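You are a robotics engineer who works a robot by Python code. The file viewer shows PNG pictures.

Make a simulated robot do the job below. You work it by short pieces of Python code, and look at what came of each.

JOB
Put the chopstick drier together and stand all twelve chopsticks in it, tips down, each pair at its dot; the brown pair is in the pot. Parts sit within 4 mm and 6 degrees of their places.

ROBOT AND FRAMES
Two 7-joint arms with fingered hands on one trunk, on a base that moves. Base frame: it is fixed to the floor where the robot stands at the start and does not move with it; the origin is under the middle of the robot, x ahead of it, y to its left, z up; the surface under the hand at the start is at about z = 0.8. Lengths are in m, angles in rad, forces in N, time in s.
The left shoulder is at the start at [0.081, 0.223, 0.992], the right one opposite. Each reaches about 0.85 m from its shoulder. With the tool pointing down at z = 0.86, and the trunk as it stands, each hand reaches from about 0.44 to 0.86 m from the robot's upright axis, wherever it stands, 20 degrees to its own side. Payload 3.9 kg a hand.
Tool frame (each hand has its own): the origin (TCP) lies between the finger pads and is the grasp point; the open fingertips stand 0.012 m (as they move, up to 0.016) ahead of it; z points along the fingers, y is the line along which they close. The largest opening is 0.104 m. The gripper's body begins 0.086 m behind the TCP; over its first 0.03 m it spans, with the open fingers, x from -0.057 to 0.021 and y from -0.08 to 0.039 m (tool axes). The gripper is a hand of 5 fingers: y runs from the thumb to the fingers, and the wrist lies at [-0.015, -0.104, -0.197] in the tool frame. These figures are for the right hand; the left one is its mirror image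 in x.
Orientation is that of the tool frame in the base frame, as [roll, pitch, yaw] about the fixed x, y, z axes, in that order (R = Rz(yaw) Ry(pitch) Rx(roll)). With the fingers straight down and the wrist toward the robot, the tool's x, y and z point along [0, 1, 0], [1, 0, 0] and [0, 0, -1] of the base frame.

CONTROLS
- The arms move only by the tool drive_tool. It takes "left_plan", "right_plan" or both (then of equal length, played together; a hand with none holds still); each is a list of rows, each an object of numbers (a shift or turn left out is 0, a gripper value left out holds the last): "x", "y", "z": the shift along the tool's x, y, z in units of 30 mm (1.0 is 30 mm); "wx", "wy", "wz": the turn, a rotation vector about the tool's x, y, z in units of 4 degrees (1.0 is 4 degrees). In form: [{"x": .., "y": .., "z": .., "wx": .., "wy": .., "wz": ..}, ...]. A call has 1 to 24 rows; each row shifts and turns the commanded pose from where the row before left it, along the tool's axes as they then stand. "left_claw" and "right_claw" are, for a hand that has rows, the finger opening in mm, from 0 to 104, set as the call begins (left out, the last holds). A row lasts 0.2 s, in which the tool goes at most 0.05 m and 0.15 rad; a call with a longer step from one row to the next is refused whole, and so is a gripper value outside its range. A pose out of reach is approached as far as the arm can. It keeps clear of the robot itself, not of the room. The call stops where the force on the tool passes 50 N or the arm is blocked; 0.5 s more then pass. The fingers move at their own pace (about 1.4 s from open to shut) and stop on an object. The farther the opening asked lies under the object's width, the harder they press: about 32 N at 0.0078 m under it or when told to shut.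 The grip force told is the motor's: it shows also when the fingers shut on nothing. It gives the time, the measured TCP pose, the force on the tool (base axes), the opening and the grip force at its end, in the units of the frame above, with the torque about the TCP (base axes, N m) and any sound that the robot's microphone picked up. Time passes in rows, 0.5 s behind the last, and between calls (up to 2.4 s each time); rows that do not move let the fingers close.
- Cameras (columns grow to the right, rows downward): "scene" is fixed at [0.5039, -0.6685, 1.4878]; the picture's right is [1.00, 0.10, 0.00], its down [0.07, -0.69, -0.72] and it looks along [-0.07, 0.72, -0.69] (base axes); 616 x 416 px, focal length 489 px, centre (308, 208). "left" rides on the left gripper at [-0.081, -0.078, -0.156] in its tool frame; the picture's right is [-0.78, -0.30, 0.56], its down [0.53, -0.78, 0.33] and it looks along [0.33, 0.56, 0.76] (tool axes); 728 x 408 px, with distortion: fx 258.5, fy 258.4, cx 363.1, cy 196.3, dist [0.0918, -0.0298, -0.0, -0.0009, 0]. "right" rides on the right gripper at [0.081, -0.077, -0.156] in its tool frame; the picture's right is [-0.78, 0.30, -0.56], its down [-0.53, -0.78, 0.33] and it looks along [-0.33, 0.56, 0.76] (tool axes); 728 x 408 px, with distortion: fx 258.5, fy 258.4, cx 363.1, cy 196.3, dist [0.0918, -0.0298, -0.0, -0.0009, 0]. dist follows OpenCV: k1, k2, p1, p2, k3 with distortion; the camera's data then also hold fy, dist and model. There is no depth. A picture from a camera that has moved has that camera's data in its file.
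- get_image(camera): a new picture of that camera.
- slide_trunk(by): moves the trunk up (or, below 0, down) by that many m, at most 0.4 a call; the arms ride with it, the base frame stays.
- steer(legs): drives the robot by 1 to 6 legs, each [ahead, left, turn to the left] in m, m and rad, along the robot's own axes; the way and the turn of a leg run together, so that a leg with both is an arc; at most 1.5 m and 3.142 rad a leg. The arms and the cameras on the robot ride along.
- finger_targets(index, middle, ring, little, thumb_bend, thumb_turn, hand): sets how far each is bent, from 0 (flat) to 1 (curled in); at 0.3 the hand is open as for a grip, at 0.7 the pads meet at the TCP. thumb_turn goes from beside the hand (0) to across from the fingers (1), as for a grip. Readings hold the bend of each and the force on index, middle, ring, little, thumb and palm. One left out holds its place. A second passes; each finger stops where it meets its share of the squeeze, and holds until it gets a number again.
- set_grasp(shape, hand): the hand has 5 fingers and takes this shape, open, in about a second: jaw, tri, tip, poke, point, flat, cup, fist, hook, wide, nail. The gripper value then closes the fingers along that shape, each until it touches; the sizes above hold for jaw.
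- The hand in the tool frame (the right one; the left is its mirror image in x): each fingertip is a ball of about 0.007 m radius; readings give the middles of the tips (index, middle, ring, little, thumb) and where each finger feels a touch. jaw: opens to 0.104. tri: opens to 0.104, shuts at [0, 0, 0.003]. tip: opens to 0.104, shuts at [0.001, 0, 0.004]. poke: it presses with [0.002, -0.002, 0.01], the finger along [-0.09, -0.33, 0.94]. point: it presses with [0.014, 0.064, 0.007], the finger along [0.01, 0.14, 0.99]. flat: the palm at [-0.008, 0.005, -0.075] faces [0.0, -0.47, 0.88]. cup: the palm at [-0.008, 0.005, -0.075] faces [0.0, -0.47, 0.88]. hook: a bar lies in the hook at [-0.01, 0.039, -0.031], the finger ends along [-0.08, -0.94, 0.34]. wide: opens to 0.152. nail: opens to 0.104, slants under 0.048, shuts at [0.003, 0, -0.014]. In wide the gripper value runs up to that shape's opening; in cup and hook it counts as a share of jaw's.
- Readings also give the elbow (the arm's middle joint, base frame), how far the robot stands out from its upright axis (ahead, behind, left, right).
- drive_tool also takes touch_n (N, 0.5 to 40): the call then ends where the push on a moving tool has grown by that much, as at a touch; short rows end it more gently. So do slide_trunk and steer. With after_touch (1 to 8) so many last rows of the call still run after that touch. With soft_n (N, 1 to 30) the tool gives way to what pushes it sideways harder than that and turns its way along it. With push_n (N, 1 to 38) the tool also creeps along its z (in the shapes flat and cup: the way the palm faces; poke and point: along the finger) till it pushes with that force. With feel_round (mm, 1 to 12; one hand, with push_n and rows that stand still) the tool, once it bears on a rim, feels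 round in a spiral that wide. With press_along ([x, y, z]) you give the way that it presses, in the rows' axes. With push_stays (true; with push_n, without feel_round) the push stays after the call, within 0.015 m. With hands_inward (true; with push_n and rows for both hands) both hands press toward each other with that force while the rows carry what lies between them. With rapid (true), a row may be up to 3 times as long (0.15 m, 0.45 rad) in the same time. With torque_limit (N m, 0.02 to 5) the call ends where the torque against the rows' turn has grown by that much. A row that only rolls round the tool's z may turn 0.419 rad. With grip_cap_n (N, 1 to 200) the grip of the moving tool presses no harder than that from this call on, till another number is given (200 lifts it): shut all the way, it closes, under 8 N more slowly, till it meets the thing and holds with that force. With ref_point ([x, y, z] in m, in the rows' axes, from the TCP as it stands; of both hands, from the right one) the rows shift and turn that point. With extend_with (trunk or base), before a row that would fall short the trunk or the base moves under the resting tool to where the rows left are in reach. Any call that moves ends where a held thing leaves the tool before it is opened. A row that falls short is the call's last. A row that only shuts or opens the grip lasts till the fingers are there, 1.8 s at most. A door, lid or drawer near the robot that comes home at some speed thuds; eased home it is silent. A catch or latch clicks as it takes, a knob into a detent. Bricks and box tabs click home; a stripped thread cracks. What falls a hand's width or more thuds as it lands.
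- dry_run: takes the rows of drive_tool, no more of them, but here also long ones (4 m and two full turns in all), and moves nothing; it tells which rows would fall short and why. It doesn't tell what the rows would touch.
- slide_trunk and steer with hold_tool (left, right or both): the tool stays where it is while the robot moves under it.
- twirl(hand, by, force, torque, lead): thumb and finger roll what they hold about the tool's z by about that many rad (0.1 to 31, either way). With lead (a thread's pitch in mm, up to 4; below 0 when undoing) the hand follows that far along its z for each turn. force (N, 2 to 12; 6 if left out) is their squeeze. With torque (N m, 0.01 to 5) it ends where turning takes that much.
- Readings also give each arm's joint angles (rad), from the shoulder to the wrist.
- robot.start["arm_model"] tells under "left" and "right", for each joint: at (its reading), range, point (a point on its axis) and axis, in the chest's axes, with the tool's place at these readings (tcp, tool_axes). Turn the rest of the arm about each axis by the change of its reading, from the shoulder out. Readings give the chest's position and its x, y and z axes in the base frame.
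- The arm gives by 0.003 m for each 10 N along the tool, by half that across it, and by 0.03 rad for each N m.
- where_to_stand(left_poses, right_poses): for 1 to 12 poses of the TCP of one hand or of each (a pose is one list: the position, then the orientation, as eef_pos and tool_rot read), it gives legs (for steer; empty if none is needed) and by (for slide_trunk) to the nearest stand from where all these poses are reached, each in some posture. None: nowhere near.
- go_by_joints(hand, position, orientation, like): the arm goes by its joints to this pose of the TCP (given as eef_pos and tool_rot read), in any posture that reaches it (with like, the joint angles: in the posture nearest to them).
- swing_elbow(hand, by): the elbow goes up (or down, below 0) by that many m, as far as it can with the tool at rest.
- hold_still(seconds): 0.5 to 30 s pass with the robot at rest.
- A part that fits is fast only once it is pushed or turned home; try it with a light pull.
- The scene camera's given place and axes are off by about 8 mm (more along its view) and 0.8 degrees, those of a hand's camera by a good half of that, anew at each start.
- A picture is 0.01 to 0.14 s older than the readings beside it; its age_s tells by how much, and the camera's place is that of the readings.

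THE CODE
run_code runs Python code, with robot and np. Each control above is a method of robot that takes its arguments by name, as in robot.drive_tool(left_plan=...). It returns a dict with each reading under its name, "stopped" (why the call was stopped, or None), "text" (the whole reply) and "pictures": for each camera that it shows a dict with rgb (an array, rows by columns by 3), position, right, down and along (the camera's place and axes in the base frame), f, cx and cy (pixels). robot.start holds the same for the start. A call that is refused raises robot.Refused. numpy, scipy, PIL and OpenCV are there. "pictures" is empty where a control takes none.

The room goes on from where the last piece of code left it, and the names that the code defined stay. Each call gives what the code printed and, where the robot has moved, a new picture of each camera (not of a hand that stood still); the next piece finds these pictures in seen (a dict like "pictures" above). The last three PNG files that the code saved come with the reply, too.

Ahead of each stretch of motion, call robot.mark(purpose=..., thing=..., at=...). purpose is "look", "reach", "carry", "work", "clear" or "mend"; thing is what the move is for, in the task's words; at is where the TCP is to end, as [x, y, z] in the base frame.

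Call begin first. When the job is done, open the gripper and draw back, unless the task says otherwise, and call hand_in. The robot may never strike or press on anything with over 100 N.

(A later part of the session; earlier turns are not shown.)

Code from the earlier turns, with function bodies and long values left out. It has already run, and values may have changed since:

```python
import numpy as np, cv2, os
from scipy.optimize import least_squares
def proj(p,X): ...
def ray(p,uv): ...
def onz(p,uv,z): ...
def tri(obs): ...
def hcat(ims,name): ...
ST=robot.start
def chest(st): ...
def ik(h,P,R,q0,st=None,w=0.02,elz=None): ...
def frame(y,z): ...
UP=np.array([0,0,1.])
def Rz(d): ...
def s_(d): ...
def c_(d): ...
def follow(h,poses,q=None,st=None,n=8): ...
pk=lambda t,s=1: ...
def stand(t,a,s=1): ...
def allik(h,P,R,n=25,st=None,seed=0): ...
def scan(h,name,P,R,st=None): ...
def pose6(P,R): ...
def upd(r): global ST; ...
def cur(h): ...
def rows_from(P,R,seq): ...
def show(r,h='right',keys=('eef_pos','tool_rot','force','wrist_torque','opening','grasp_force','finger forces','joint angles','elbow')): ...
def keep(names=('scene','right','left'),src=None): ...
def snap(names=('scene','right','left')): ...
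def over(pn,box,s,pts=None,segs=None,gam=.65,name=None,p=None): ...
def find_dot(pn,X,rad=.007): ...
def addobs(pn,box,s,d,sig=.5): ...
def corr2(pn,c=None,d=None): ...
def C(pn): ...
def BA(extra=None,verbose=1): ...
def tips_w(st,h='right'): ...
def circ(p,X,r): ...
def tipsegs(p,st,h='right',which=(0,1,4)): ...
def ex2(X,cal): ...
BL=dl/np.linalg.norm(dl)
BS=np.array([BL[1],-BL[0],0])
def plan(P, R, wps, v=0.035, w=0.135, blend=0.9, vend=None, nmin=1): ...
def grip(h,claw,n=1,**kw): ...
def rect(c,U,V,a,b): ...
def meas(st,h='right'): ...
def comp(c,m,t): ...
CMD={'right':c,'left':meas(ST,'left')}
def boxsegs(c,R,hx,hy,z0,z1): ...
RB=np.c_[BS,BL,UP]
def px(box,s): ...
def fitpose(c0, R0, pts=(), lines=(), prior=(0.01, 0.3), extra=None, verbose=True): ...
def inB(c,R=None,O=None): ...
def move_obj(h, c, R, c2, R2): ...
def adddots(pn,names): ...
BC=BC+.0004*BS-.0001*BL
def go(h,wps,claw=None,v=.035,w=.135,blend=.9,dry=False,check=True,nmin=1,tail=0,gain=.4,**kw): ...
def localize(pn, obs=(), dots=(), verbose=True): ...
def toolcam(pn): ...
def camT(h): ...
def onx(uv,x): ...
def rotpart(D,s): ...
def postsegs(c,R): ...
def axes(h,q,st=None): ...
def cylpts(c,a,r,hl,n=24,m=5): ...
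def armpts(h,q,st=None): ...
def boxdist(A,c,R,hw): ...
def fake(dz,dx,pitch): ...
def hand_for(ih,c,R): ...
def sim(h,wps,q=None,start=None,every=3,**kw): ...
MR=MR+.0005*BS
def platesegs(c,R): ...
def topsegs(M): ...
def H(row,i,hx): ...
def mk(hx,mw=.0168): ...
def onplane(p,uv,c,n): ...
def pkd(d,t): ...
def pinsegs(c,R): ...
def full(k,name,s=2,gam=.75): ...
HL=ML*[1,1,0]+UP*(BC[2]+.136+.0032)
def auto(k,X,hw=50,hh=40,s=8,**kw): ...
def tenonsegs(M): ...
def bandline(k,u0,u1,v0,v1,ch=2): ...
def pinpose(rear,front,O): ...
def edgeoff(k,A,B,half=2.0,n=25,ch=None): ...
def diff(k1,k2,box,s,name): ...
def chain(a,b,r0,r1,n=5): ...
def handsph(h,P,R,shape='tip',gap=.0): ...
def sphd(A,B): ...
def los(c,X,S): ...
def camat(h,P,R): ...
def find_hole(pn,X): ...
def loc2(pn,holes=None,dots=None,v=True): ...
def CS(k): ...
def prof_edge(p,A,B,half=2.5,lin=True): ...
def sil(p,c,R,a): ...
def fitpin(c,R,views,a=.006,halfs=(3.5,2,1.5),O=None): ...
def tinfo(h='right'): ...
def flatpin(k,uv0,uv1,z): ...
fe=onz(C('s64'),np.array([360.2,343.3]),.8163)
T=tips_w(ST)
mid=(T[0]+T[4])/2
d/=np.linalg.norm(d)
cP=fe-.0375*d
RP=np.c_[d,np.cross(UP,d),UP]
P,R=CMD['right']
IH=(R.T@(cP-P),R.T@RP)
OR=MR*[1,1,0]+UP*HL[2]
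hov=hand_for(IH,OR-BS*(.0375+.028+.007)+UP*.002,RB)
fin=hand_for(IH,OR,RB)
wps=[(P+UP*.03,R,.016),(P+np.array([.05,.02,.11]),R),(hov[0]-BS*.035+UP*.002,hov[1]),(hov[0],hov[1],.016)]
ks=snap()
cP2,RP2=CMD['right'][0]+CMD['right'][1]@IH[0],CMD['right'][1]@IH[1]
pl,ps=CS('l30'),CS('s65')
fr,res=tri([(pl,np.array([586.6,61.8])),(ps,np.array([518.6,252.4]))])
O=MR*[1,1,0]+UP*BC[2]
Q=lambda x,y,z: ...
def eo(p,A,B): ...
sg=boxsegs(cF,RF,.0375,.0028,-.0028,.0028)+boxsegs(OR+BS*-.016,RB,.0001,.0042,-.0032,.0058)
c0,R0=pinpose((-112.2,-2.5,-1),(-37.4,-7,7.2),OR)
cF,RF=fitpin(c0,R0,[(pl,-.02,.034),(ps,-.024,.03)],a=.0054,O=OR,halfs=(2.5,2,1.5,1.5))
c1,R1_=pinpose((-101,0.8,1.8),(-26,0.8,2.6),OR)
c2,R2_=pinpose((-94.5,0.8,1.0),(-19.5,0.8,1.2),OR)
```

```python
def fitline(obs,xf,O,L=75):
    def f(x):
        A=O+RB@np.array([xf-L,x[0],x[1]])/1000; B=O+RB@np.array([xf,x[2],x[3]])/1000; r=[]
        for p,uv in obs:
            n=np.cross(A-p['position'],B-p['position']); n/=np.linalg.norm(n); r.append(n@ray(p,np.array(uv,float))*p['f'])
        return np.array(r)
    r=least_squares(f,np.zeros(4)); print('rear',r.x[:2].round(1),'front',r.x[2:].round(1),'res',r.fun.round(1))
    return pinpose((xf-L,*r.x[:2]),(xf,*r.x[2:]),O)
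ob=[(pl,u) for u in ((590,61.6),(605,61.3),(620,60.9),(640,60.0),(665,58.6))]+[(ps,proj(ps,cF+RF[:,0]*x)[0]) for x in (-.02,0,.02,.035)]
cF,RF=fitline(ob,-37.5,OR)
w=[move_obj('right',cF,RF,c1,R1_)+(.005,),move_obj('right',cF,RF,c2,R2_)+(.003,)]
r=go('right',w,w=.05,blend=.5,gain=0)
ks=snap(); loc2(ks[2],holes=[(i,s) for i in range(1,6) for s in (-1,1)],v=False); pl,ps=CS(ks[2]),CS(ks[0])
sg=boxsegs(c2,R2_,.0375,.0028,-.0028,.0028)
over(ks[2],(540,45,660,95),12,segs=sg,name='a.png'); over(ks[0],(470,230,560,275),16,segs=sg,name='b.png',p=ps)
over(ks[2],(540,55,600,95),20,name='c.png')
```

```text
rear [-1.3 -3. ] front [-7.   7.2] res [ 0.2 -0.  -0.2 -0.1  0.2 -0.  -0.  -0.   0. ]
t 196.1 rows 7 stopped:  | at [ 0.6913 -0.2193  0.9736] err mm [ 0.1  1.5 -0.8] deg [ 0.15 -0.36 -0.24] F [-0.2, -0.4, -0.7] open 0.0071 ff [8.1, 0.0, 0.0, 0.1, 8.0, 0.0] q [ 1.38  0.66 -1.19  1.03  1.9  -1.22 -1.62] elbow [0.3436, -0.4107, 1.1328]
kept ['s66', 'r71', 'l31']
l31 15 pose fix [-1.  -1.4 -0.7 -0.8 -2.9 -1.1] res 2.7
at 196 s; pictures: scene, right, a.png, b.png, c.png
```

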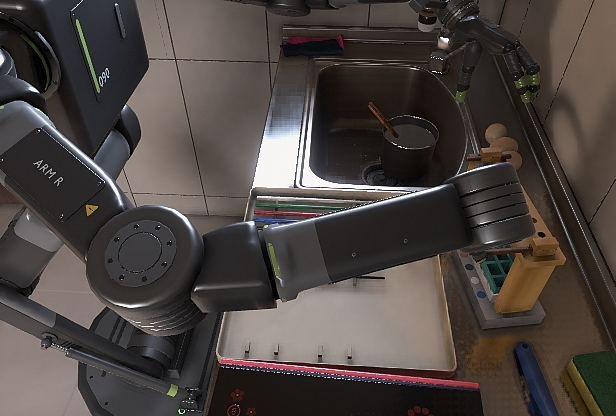

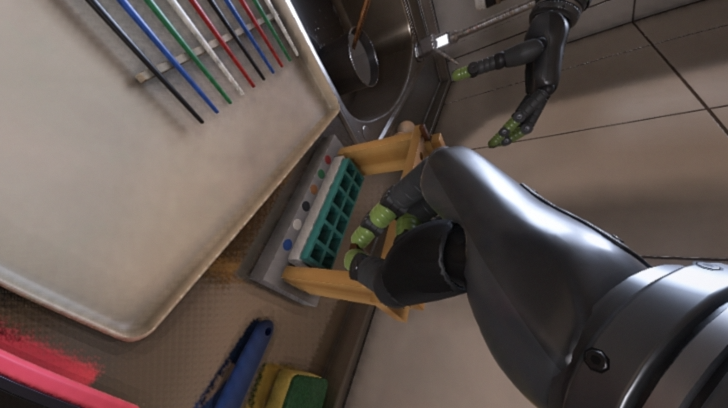

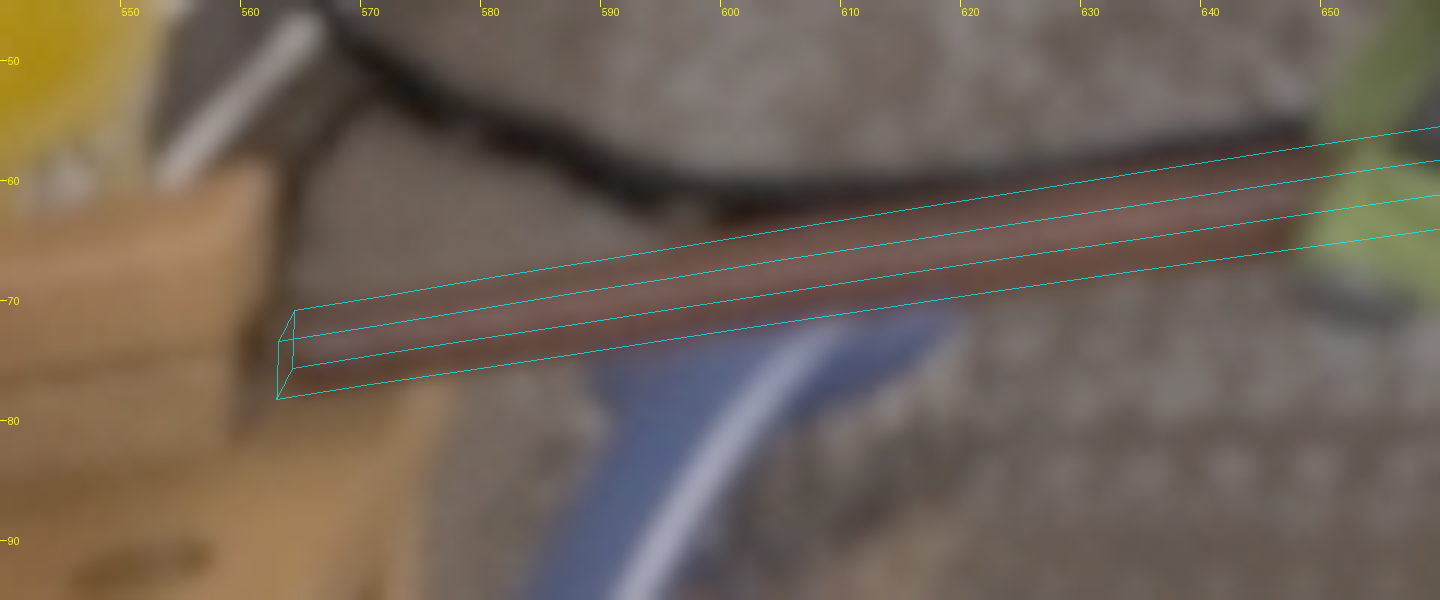

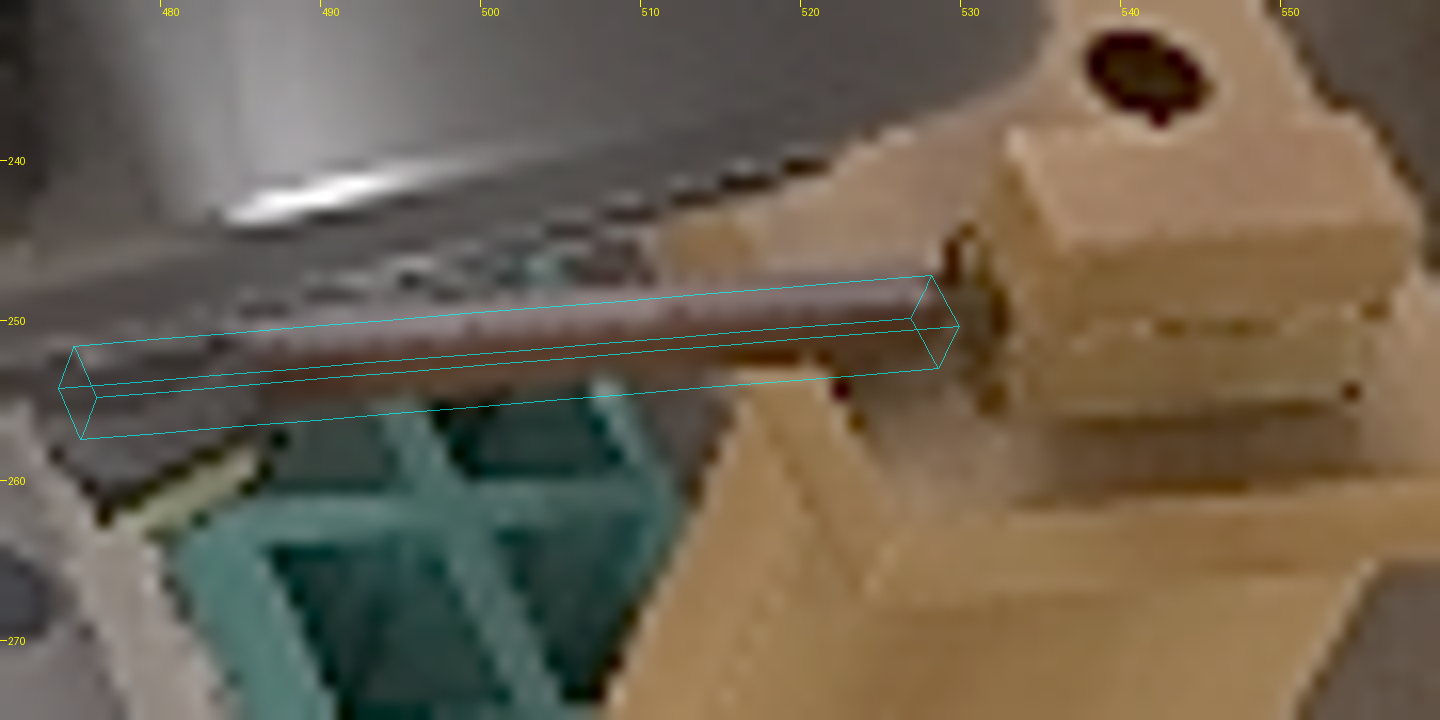

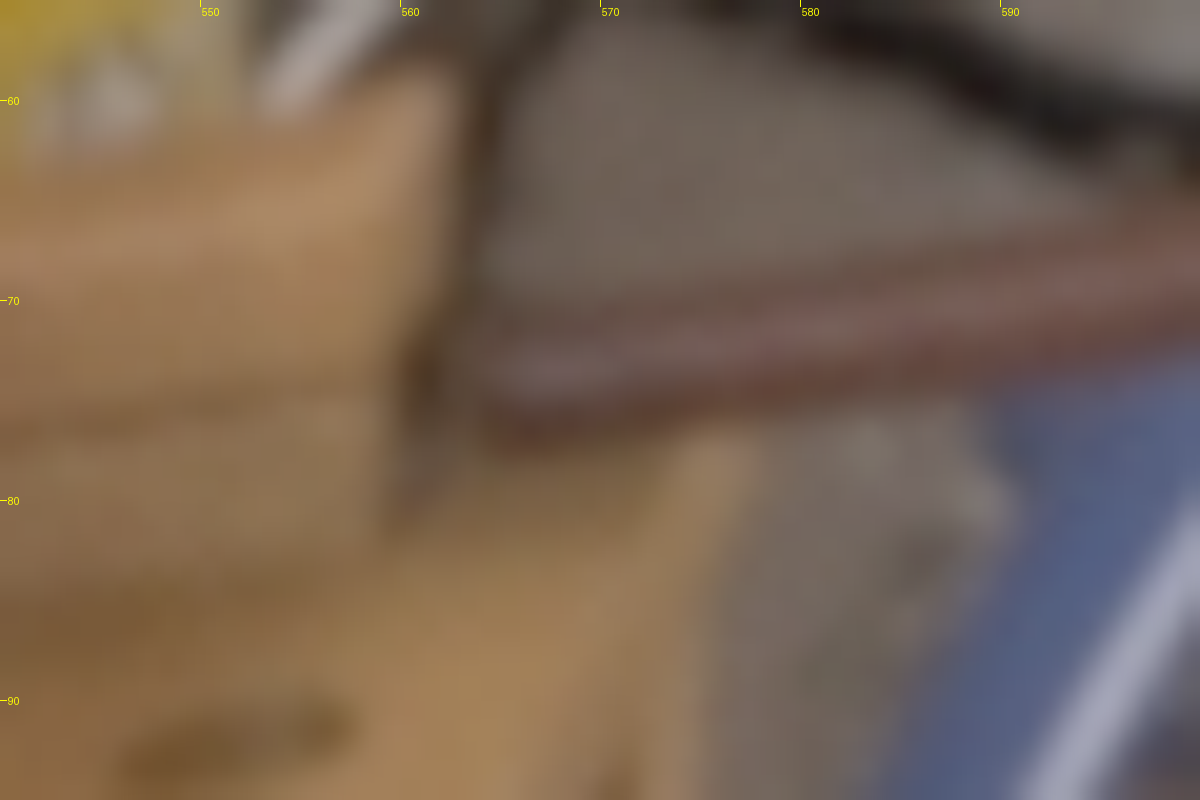

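```python
P,R=CMD['right']; P1=P-UP*.0009-BL*.0004
robot.mark(purpose='work',thing='pin',at=list(P1+BS*.052))
r=go('right',[(P1+BS*.0005,R,.001),(P1+BS*.0095,R,.0025)],blend=.4,gain=0,check=False)
kp=ks; ks=snap()
a=over(ks[2],(520,50,610,100),10); b=over(ks[0],(500,230,570,275),12); hcat([a,b],'a.png')
diff(kp[2],ks[2],(430,30,680,260),4,'b.png')
```

```text
t 197.8 rows 6 stopped:  | at [ 0.7003 -0.2164  0.9748] err mm [-0.3  3.   1.3] deg [ 0.02  0.08 -0.21] F [0.1, -0.1, -0.8] open 0.0074 ff [7.6, 0.0, 0.0, 0.1, 7.7, 0.0] q [ 1.4   0.62 -1.19  0.95  1.9  -1.24 -1.65] elbow [0.3511, -0.3997, 1.1372]
kept ['s67', 'r72', 'l32']
at 198 s; pictures: scene, right, a.png, b.png
```

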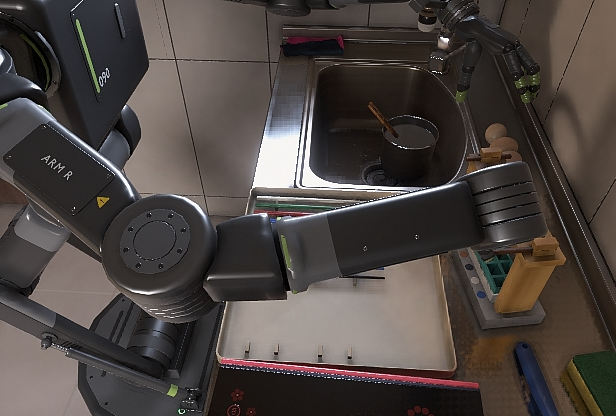

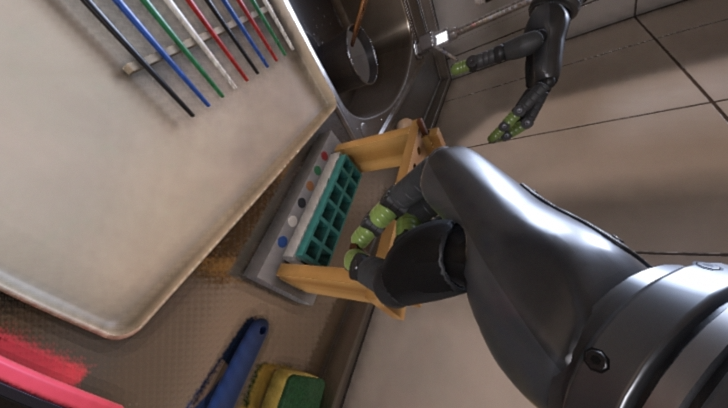

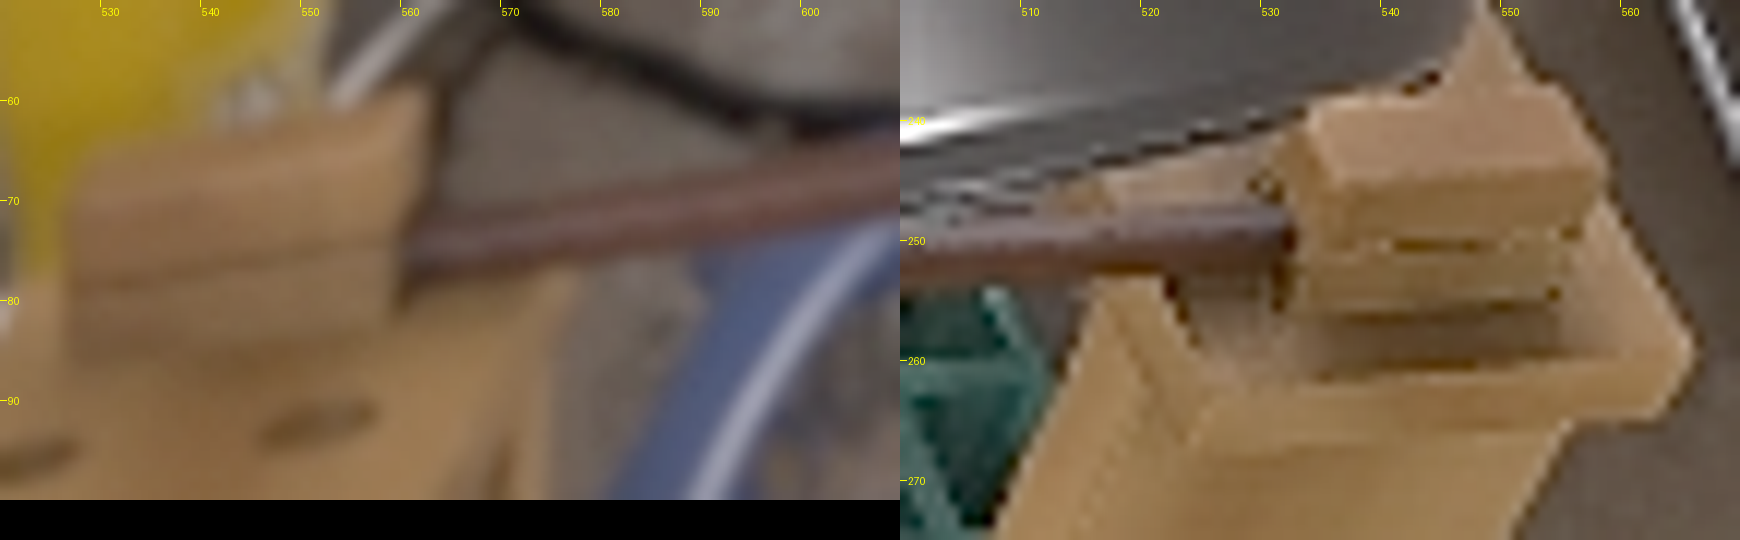

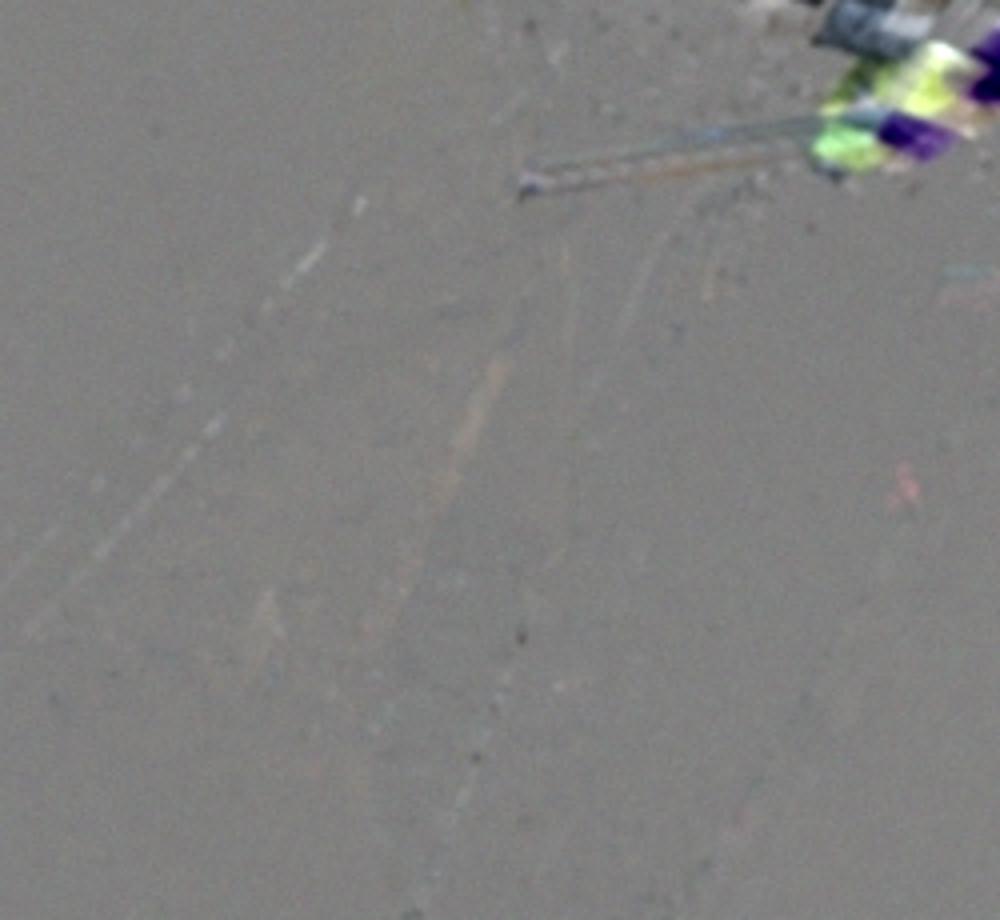

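```python
P,R=CMD['right']
r=go('right',[(P+BS*.012-UP*.0006,R,.004),(P+BS*.042-UP*.0006,R,.005)],blend=.5,gain=0)
kp=ks; ks=snap(); loc2(ks[2],holes=[(i,s) for i in range(1,5) for s in (-1,1)],v=False)
c2,R2_=pinpose((-37.5,.8,0),(37.5,.8,0),OR)
a=over(ks[2],(490,45,620,105),11,segs=pinsegs(c2,R2_),name='a.png'); b=over(ks[0],(500,225,590,275),14,segs=pinsegs(c2,R2_),p=CS(ks[0]),name='c.png')
diff(kp[2],ks[2],(430,30,680,260),4,'b.png'); tinfo()
```

```text
t 200.8 rows 10 stopped:  | at [ 0.7409 -0.2096  0.9728] err mm [-0.9  1.5 -0.1] deg [ 0.02  0.08 -0.21] F [0.4, 0.3, -0.1] open 0.0074 ff [7.3, 0.0, 0.1, 0.0, 7.4, 0.0] q [ 1.46  0.4  -1.17  0.55  1.89 -1.32 -1.83] elbow [0.3866, -0.3346, 1.147]
kept ['s68', 'r73', 'l33']
l33 13 pose fix [-2.3 -0.7 -0.5 -0.7 -2.7 -1.6] res 1.6
t 200.8 open 0.0074 ff [7.3, 0.0, 0.1, 0.0, 7.4, 0.0] F [0.4, 0.3, -0.1] tips [[2.1, 6.5, 2.8], [1.3, -11.1, 1.9]] dist 17.6 world [[0.7392, -0.2033, 0.9694], [0.7422, -0.2206, 0.9706]]
  touch 0 [0.0009, 0.0013, 0.0026] from ball (world mm) [ 1.8 -5.   0.7]
  touch 4 [0.0011, -0.0044, 0.0035] from ball (world mm) [-0.2  6.7 -1.4]
at 201 s; pictures: scene, right, a.png, c.png, b.png
```

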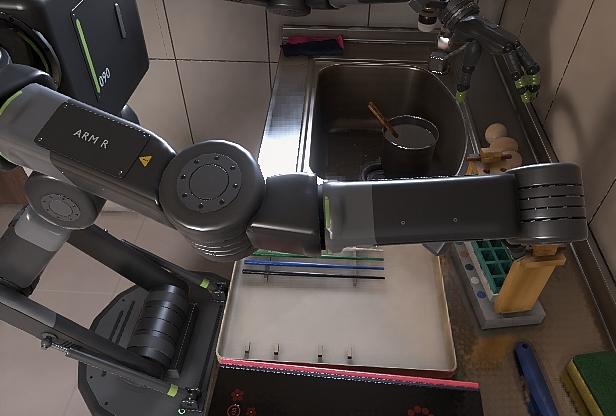

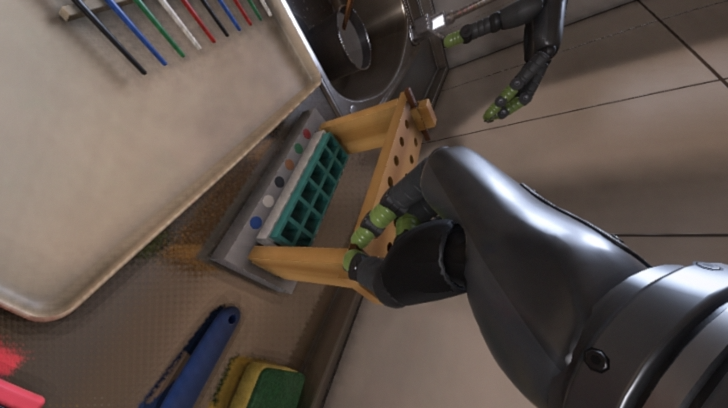

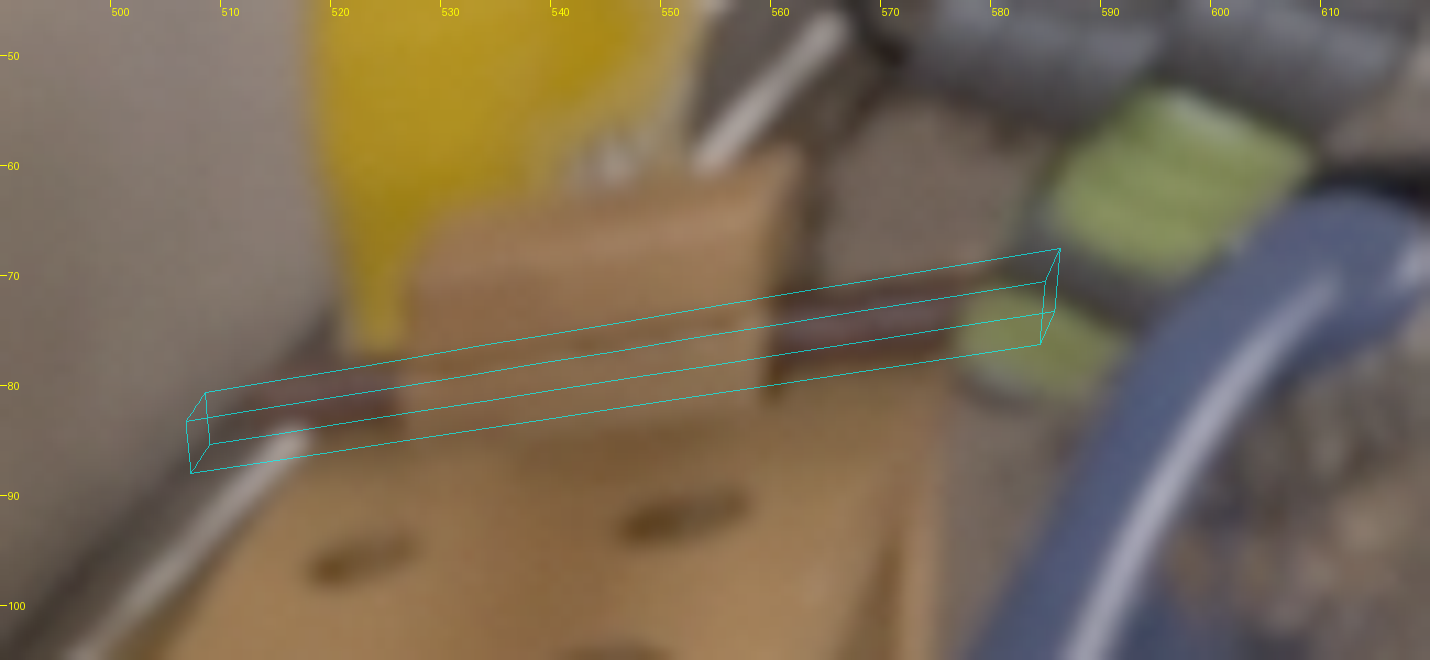

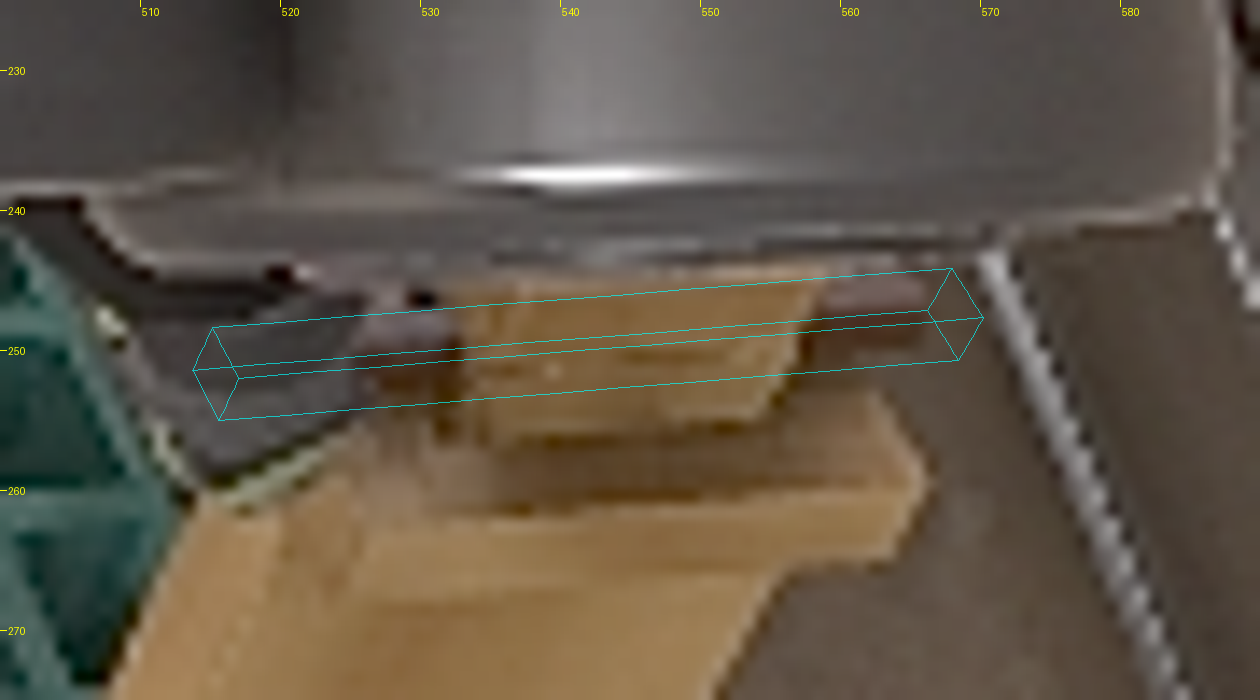

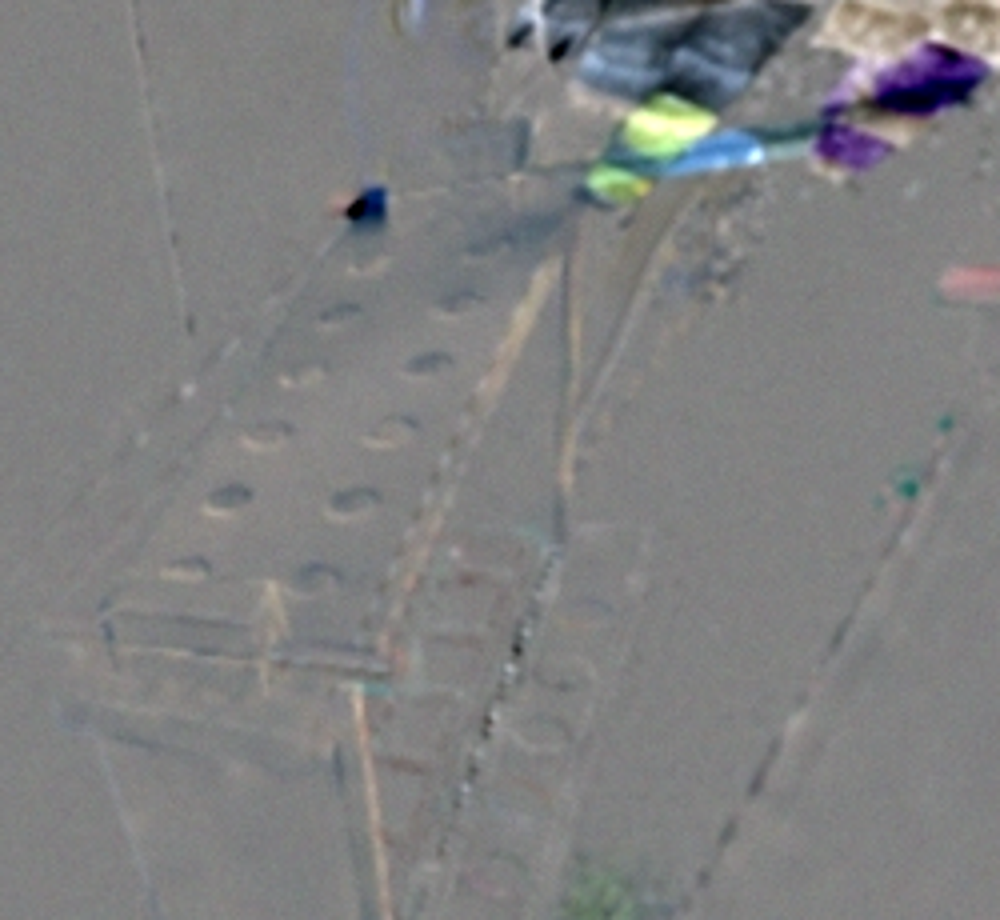

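```python
P,R=CMD['right']
r=go('right',[(P+BS*.0028+UP*.0002,R,.002)],blend=.3,gain=0,check=False)
P,R=CMD['right']
robot.mark(purpose='clear',thing='pin',at=list(P-BS*.02))
r=go('right',[(P-BS*.0001,R,.00005),(P-BS*.018,R,.007)],claw=12,blend=.5,gain=0,check=False)
kp=ks; ks=snap(); loc2(ks[2],holes=[(i,s) for i in range(1,5) for s in (-1,1)],v=False)
a=over(ks[2],(490,45,620,105),11,segs=pinsegs(c2,R2_),name='a.png'); b=over(ks[0],(500,225,590,275),14,segs=pinsegs(c2,R2_),p=CS(ks[0]),name='c.png')
tinfo()
```

```text
t 201.5 rows 2 stopped:  | at [ 0.7457 -0.2096  0.9741] err mm [1.2 0.9 1. ] deg [ 0.01  0.2  -0.21] F [0.0, 1.1, 0.3] open 0.0074 ff [7.3, 0.0, 0.0, 0.0, 7.2, 0.0] q [ 1.47  0.38 -1.16  0.51  1.89 -1.33 -1.85] elbow [0.3868, -0.3292, 1.1496]
t 203.6 rows 6 stopped:  | at [ 0.7277 -0.2135  0.9722] err mm [ 0.8  0.6 -0.9] deg [ 0.02  0.08 -0.32] F [-0.4, -1.3, 0.3] open 0.0108 ff [0.0, 0.1, 0.0, 0.0, 0.0, 0.0] q [ 1.44  0.5  -1.22  0.72  1.93 -1.27 -1.76] elbow [0.3729, -0.3627, 1.1449]
kept ['s69', 'r74', 'l34']
l34 13 pose fix [-2.6 -1.6 -0.7 -0.7 -2.7 -1.6] res 1.3
t 203.6 open 0.0108 ff [0.0, 0.1, 0.0, 0.0, 0.0, 0.0] F [-0.4, -1.3, 0.3] tips [[0.2, 12.9, 3.9], [1.8, -13.6, 3.0]] dist 26.6 world [[0.7272, -0.2006, 0.9685], [0.7293, -0.227, 0.9688]]
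at 204 s; pictures: scene, right, a.png, c.png
```

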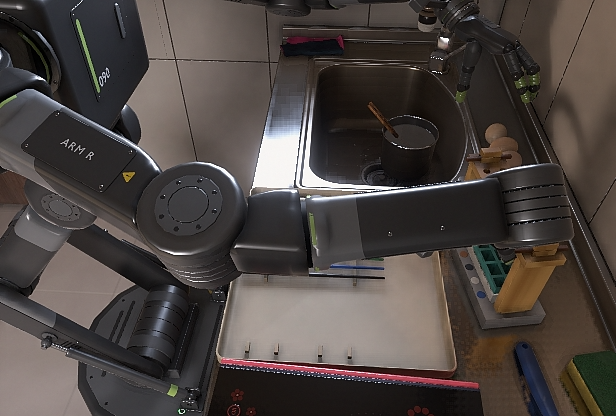

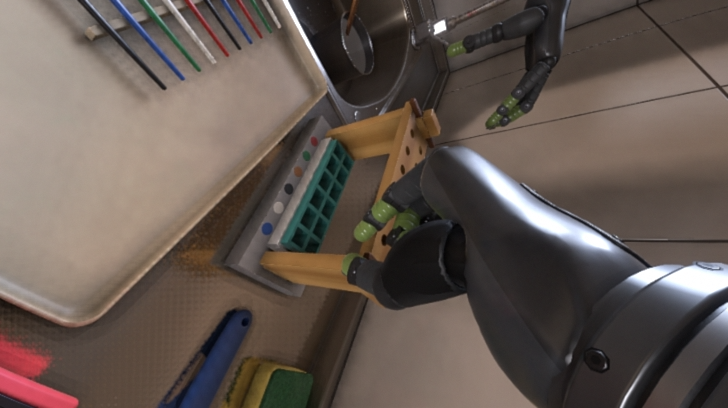

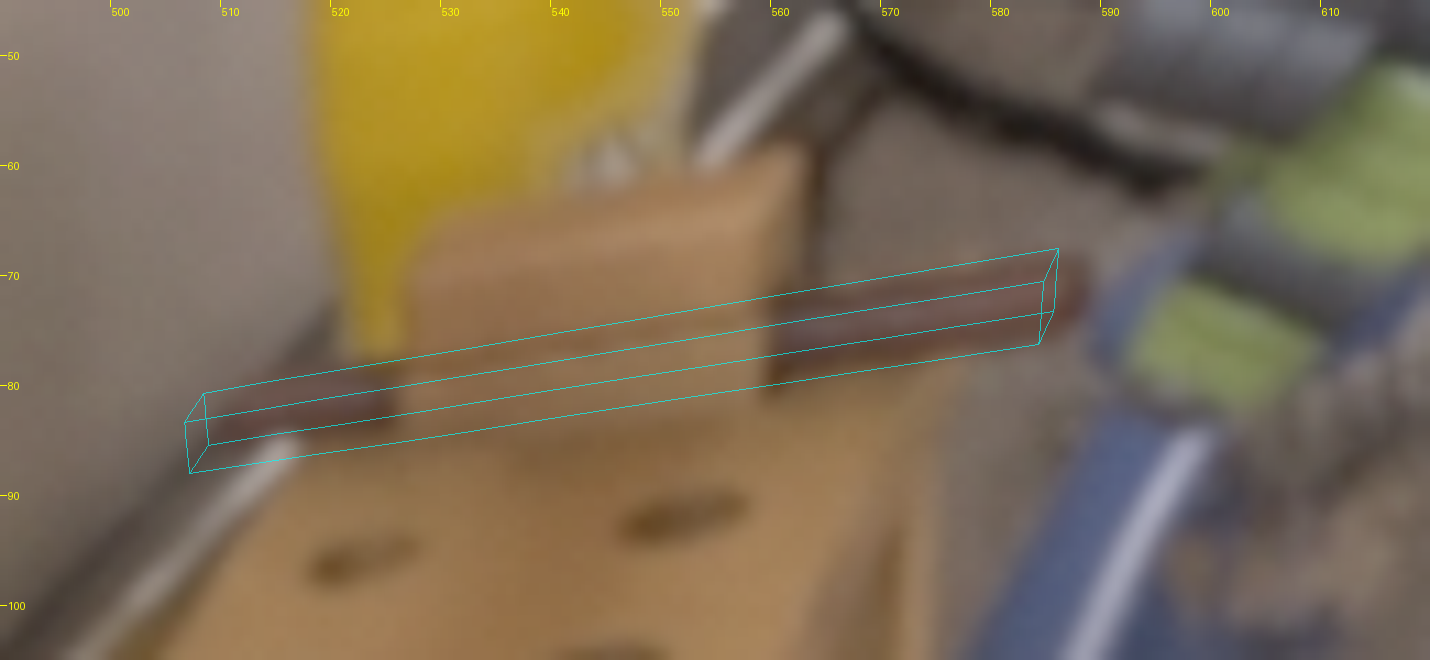

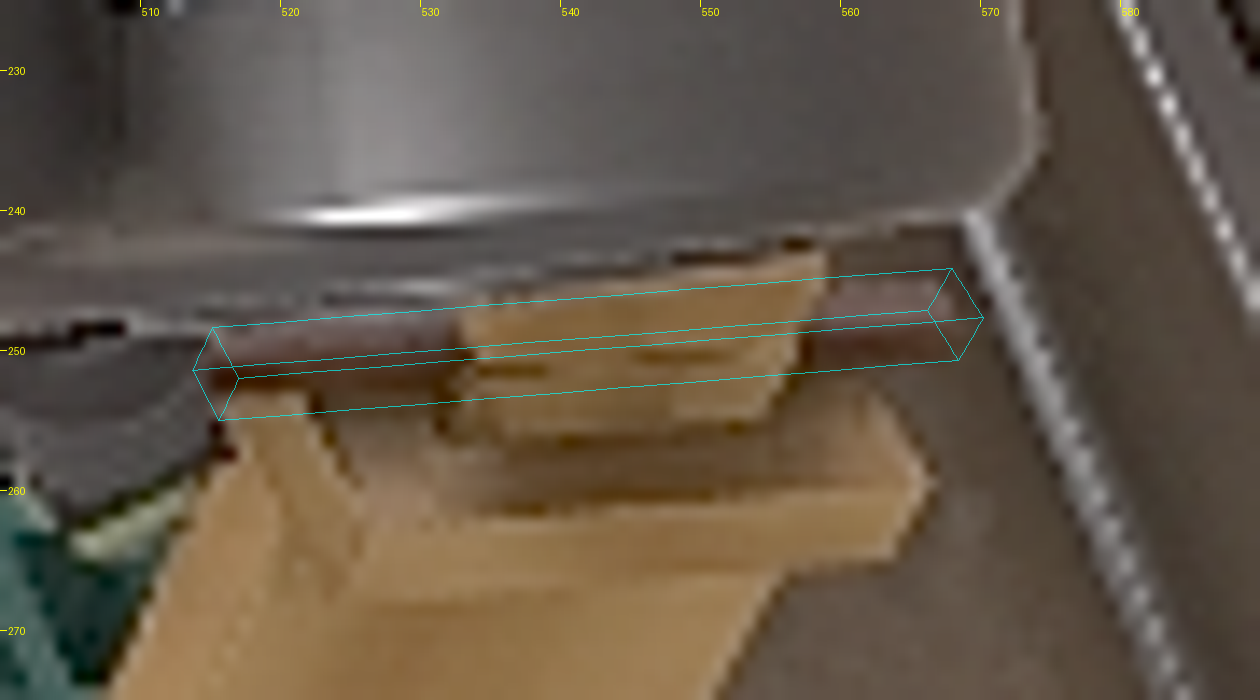

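```python
P,R=CMD['right']
robot.mark(purpose='work',thing='pin',at=list(P+BS*.01))
r=go('right',[(P+BS*.002+BL*.0012,R,.0008),(P+BS*.0098+BL*.0012,R,.0025)],claw=0,blend=.5,gain=0,check=False)
kp=ks; ks=snap(); loc2(ks[2],holes=[(i,s) for i in range(1,5) for s in (-1,1)],v=False)
a=over(ks[2],(490,45,620,105),7,segs=pinsegs(c2,R2_)); b=over(ks[0],(500,225,590,275),10,segs=pinsegs(c2,R2_),p=CS(ks[0])); hcat([a,b],'a.png')
tinfo()
```

```text
t 205.8 rows 7 stopped:  | at [ 0.7365 -0.2097  0.9736] err mm [0.3 1.3 0.5] deg [ 0.02  0.08 -0.21] F [1.1, 0.3, 0.5] open 0.0 ff [0.1, 0.1, 0.0, 0.0, 0.1, 0.1] q [ 1.46  0.44 -1.21  0.61  1.92 -1.3  -1.8 ] elbow [0.3823, -0.3418, 1.1478]
kept ['s70', 'r75', 'l35']
l35 13 pose fix [-1.6 -1.4 -0.7 -0.7 -2.7 -1.3] res 1.7
t 205.8 open 0.0 ff [0.1, 0.1, 0.0, 0.0, 0.1, 0.1] F [1.1, 0.3, 0.5] tips [[2.0, 5.0, 3.5], [-0.9, -6.4, 3.0]] dist 11.8 world [[0.7354, -0.2048, 0.9696], [0.7395, -0.2157, 0.9713]]
at 206 s; pictures: scene, right, a.png
```

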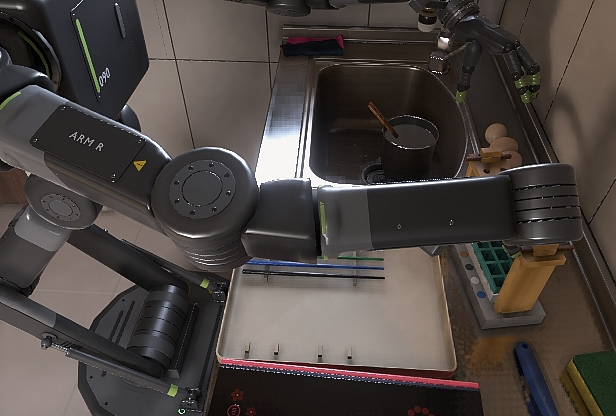

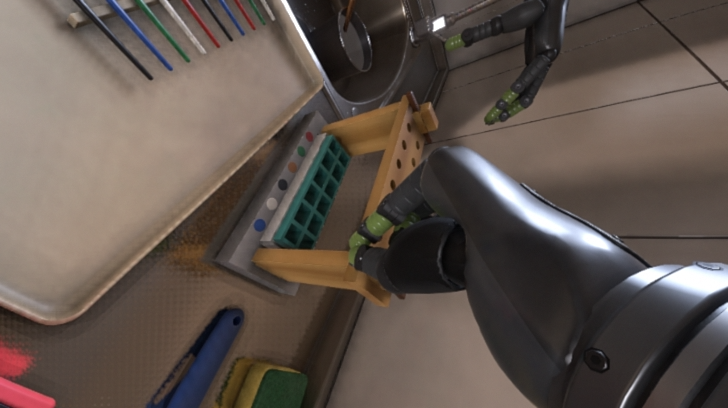

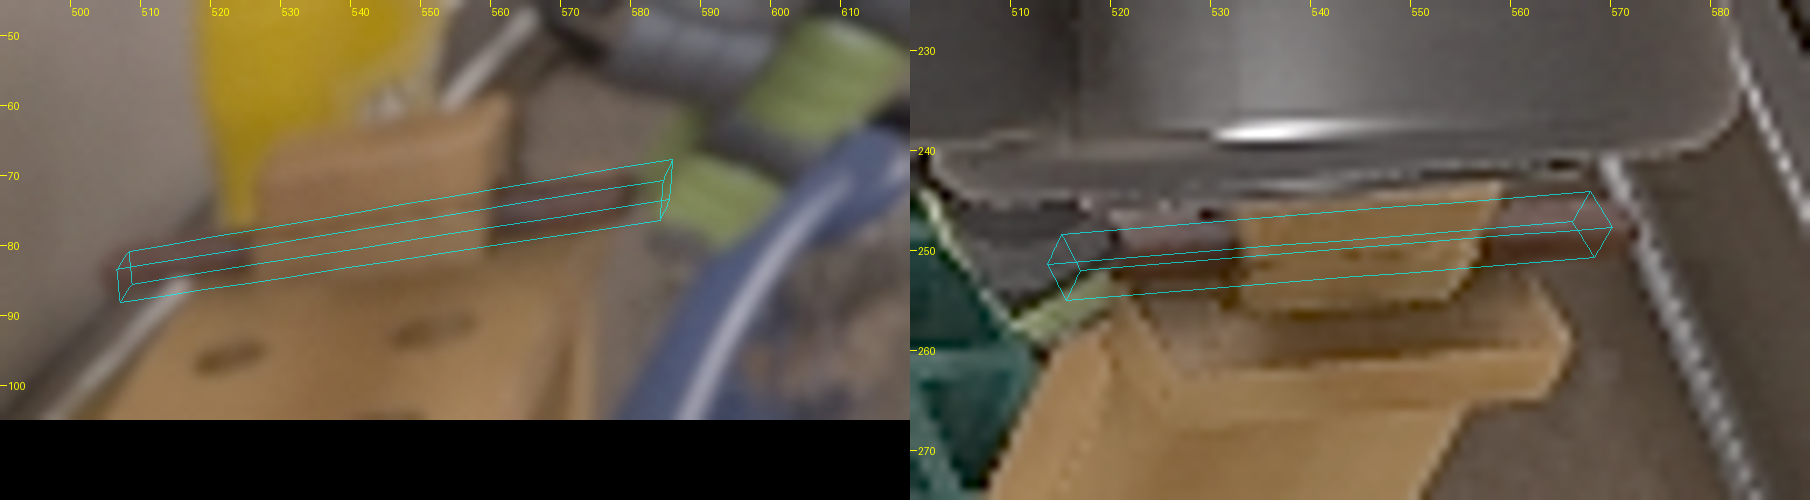

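```python
P,R=CMD['right']; Pm,Rm=cur('right'); T=np.array(ST['right_fingertips']); mid=P+R@((T[0]+T[4])/2); print(inB(mid,O=OR))
b=inB(mid,O=OR); tg=lambda x,z:P+RB@(np.array([x,1.2,z])-b)/1000
robot.mark(purpose='mend',thing='pin',at=list(tg(-32,9)))
r=go('right',[(tg(b[0]-2.5,7),R,.005),(tg(b[0],14.5),R,.005),(tg(-28,14.5),R,.006),(tg(-27.5,10.3),R,.003)],blend=.4,gain=0,check=True); tinfo()
ks=snap(); loc2(ks[2],holes=[(i,s) for i in range(1,5) for s in (-1,1)],v=False)
a=over(ks[2],(490,35,620,105),9,segs=pinsegs(c2,R2_)); b_=over(ks[0],(500,225,590,275),8,segs=pinsegs(c2,R2_),p=CS(ks[0])); hcat([a,b_],'a.png')
```

```text
[-42.3   2.6   1.4]
t 208.7 rows 8 stopped:  | at [ 0.7501 -0.2077  0.9839] err mm [-0.9  1.7  1.9] deg [-0.08  0.07 -0.14] F [-0.1, 0.8, 0.0] open 0.0 ff [0.1, 0.0, 0.0, 0.1, 0.0, 0.0] q [ 1.51  0.33 -1.19  0.39  1.92 -1.35 -1.9 ] elbow [0.3942, -0.3107, 1.164]
t 208.7 open 0.0 ff [0.1, 0.0, 0.0, 0.1, 0.0, 0.0] F [-0.1, 0.8, 0.0] tips [[7.6, 3.4, 4.2], [-1.0, -2.8, 3.0]] dist 10.7 world [[0.7444, -0.2052, 0.9769], [0.7527, -0.2102, 0.9816]]
kept ['s71', 'r76', 'l36']
l36 13 pose fix [-1.4 -1.4 -0.8 -0.7 -2.8 -1.3] res 1.5
at 209 s; pictures: scene, right, a.png
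```

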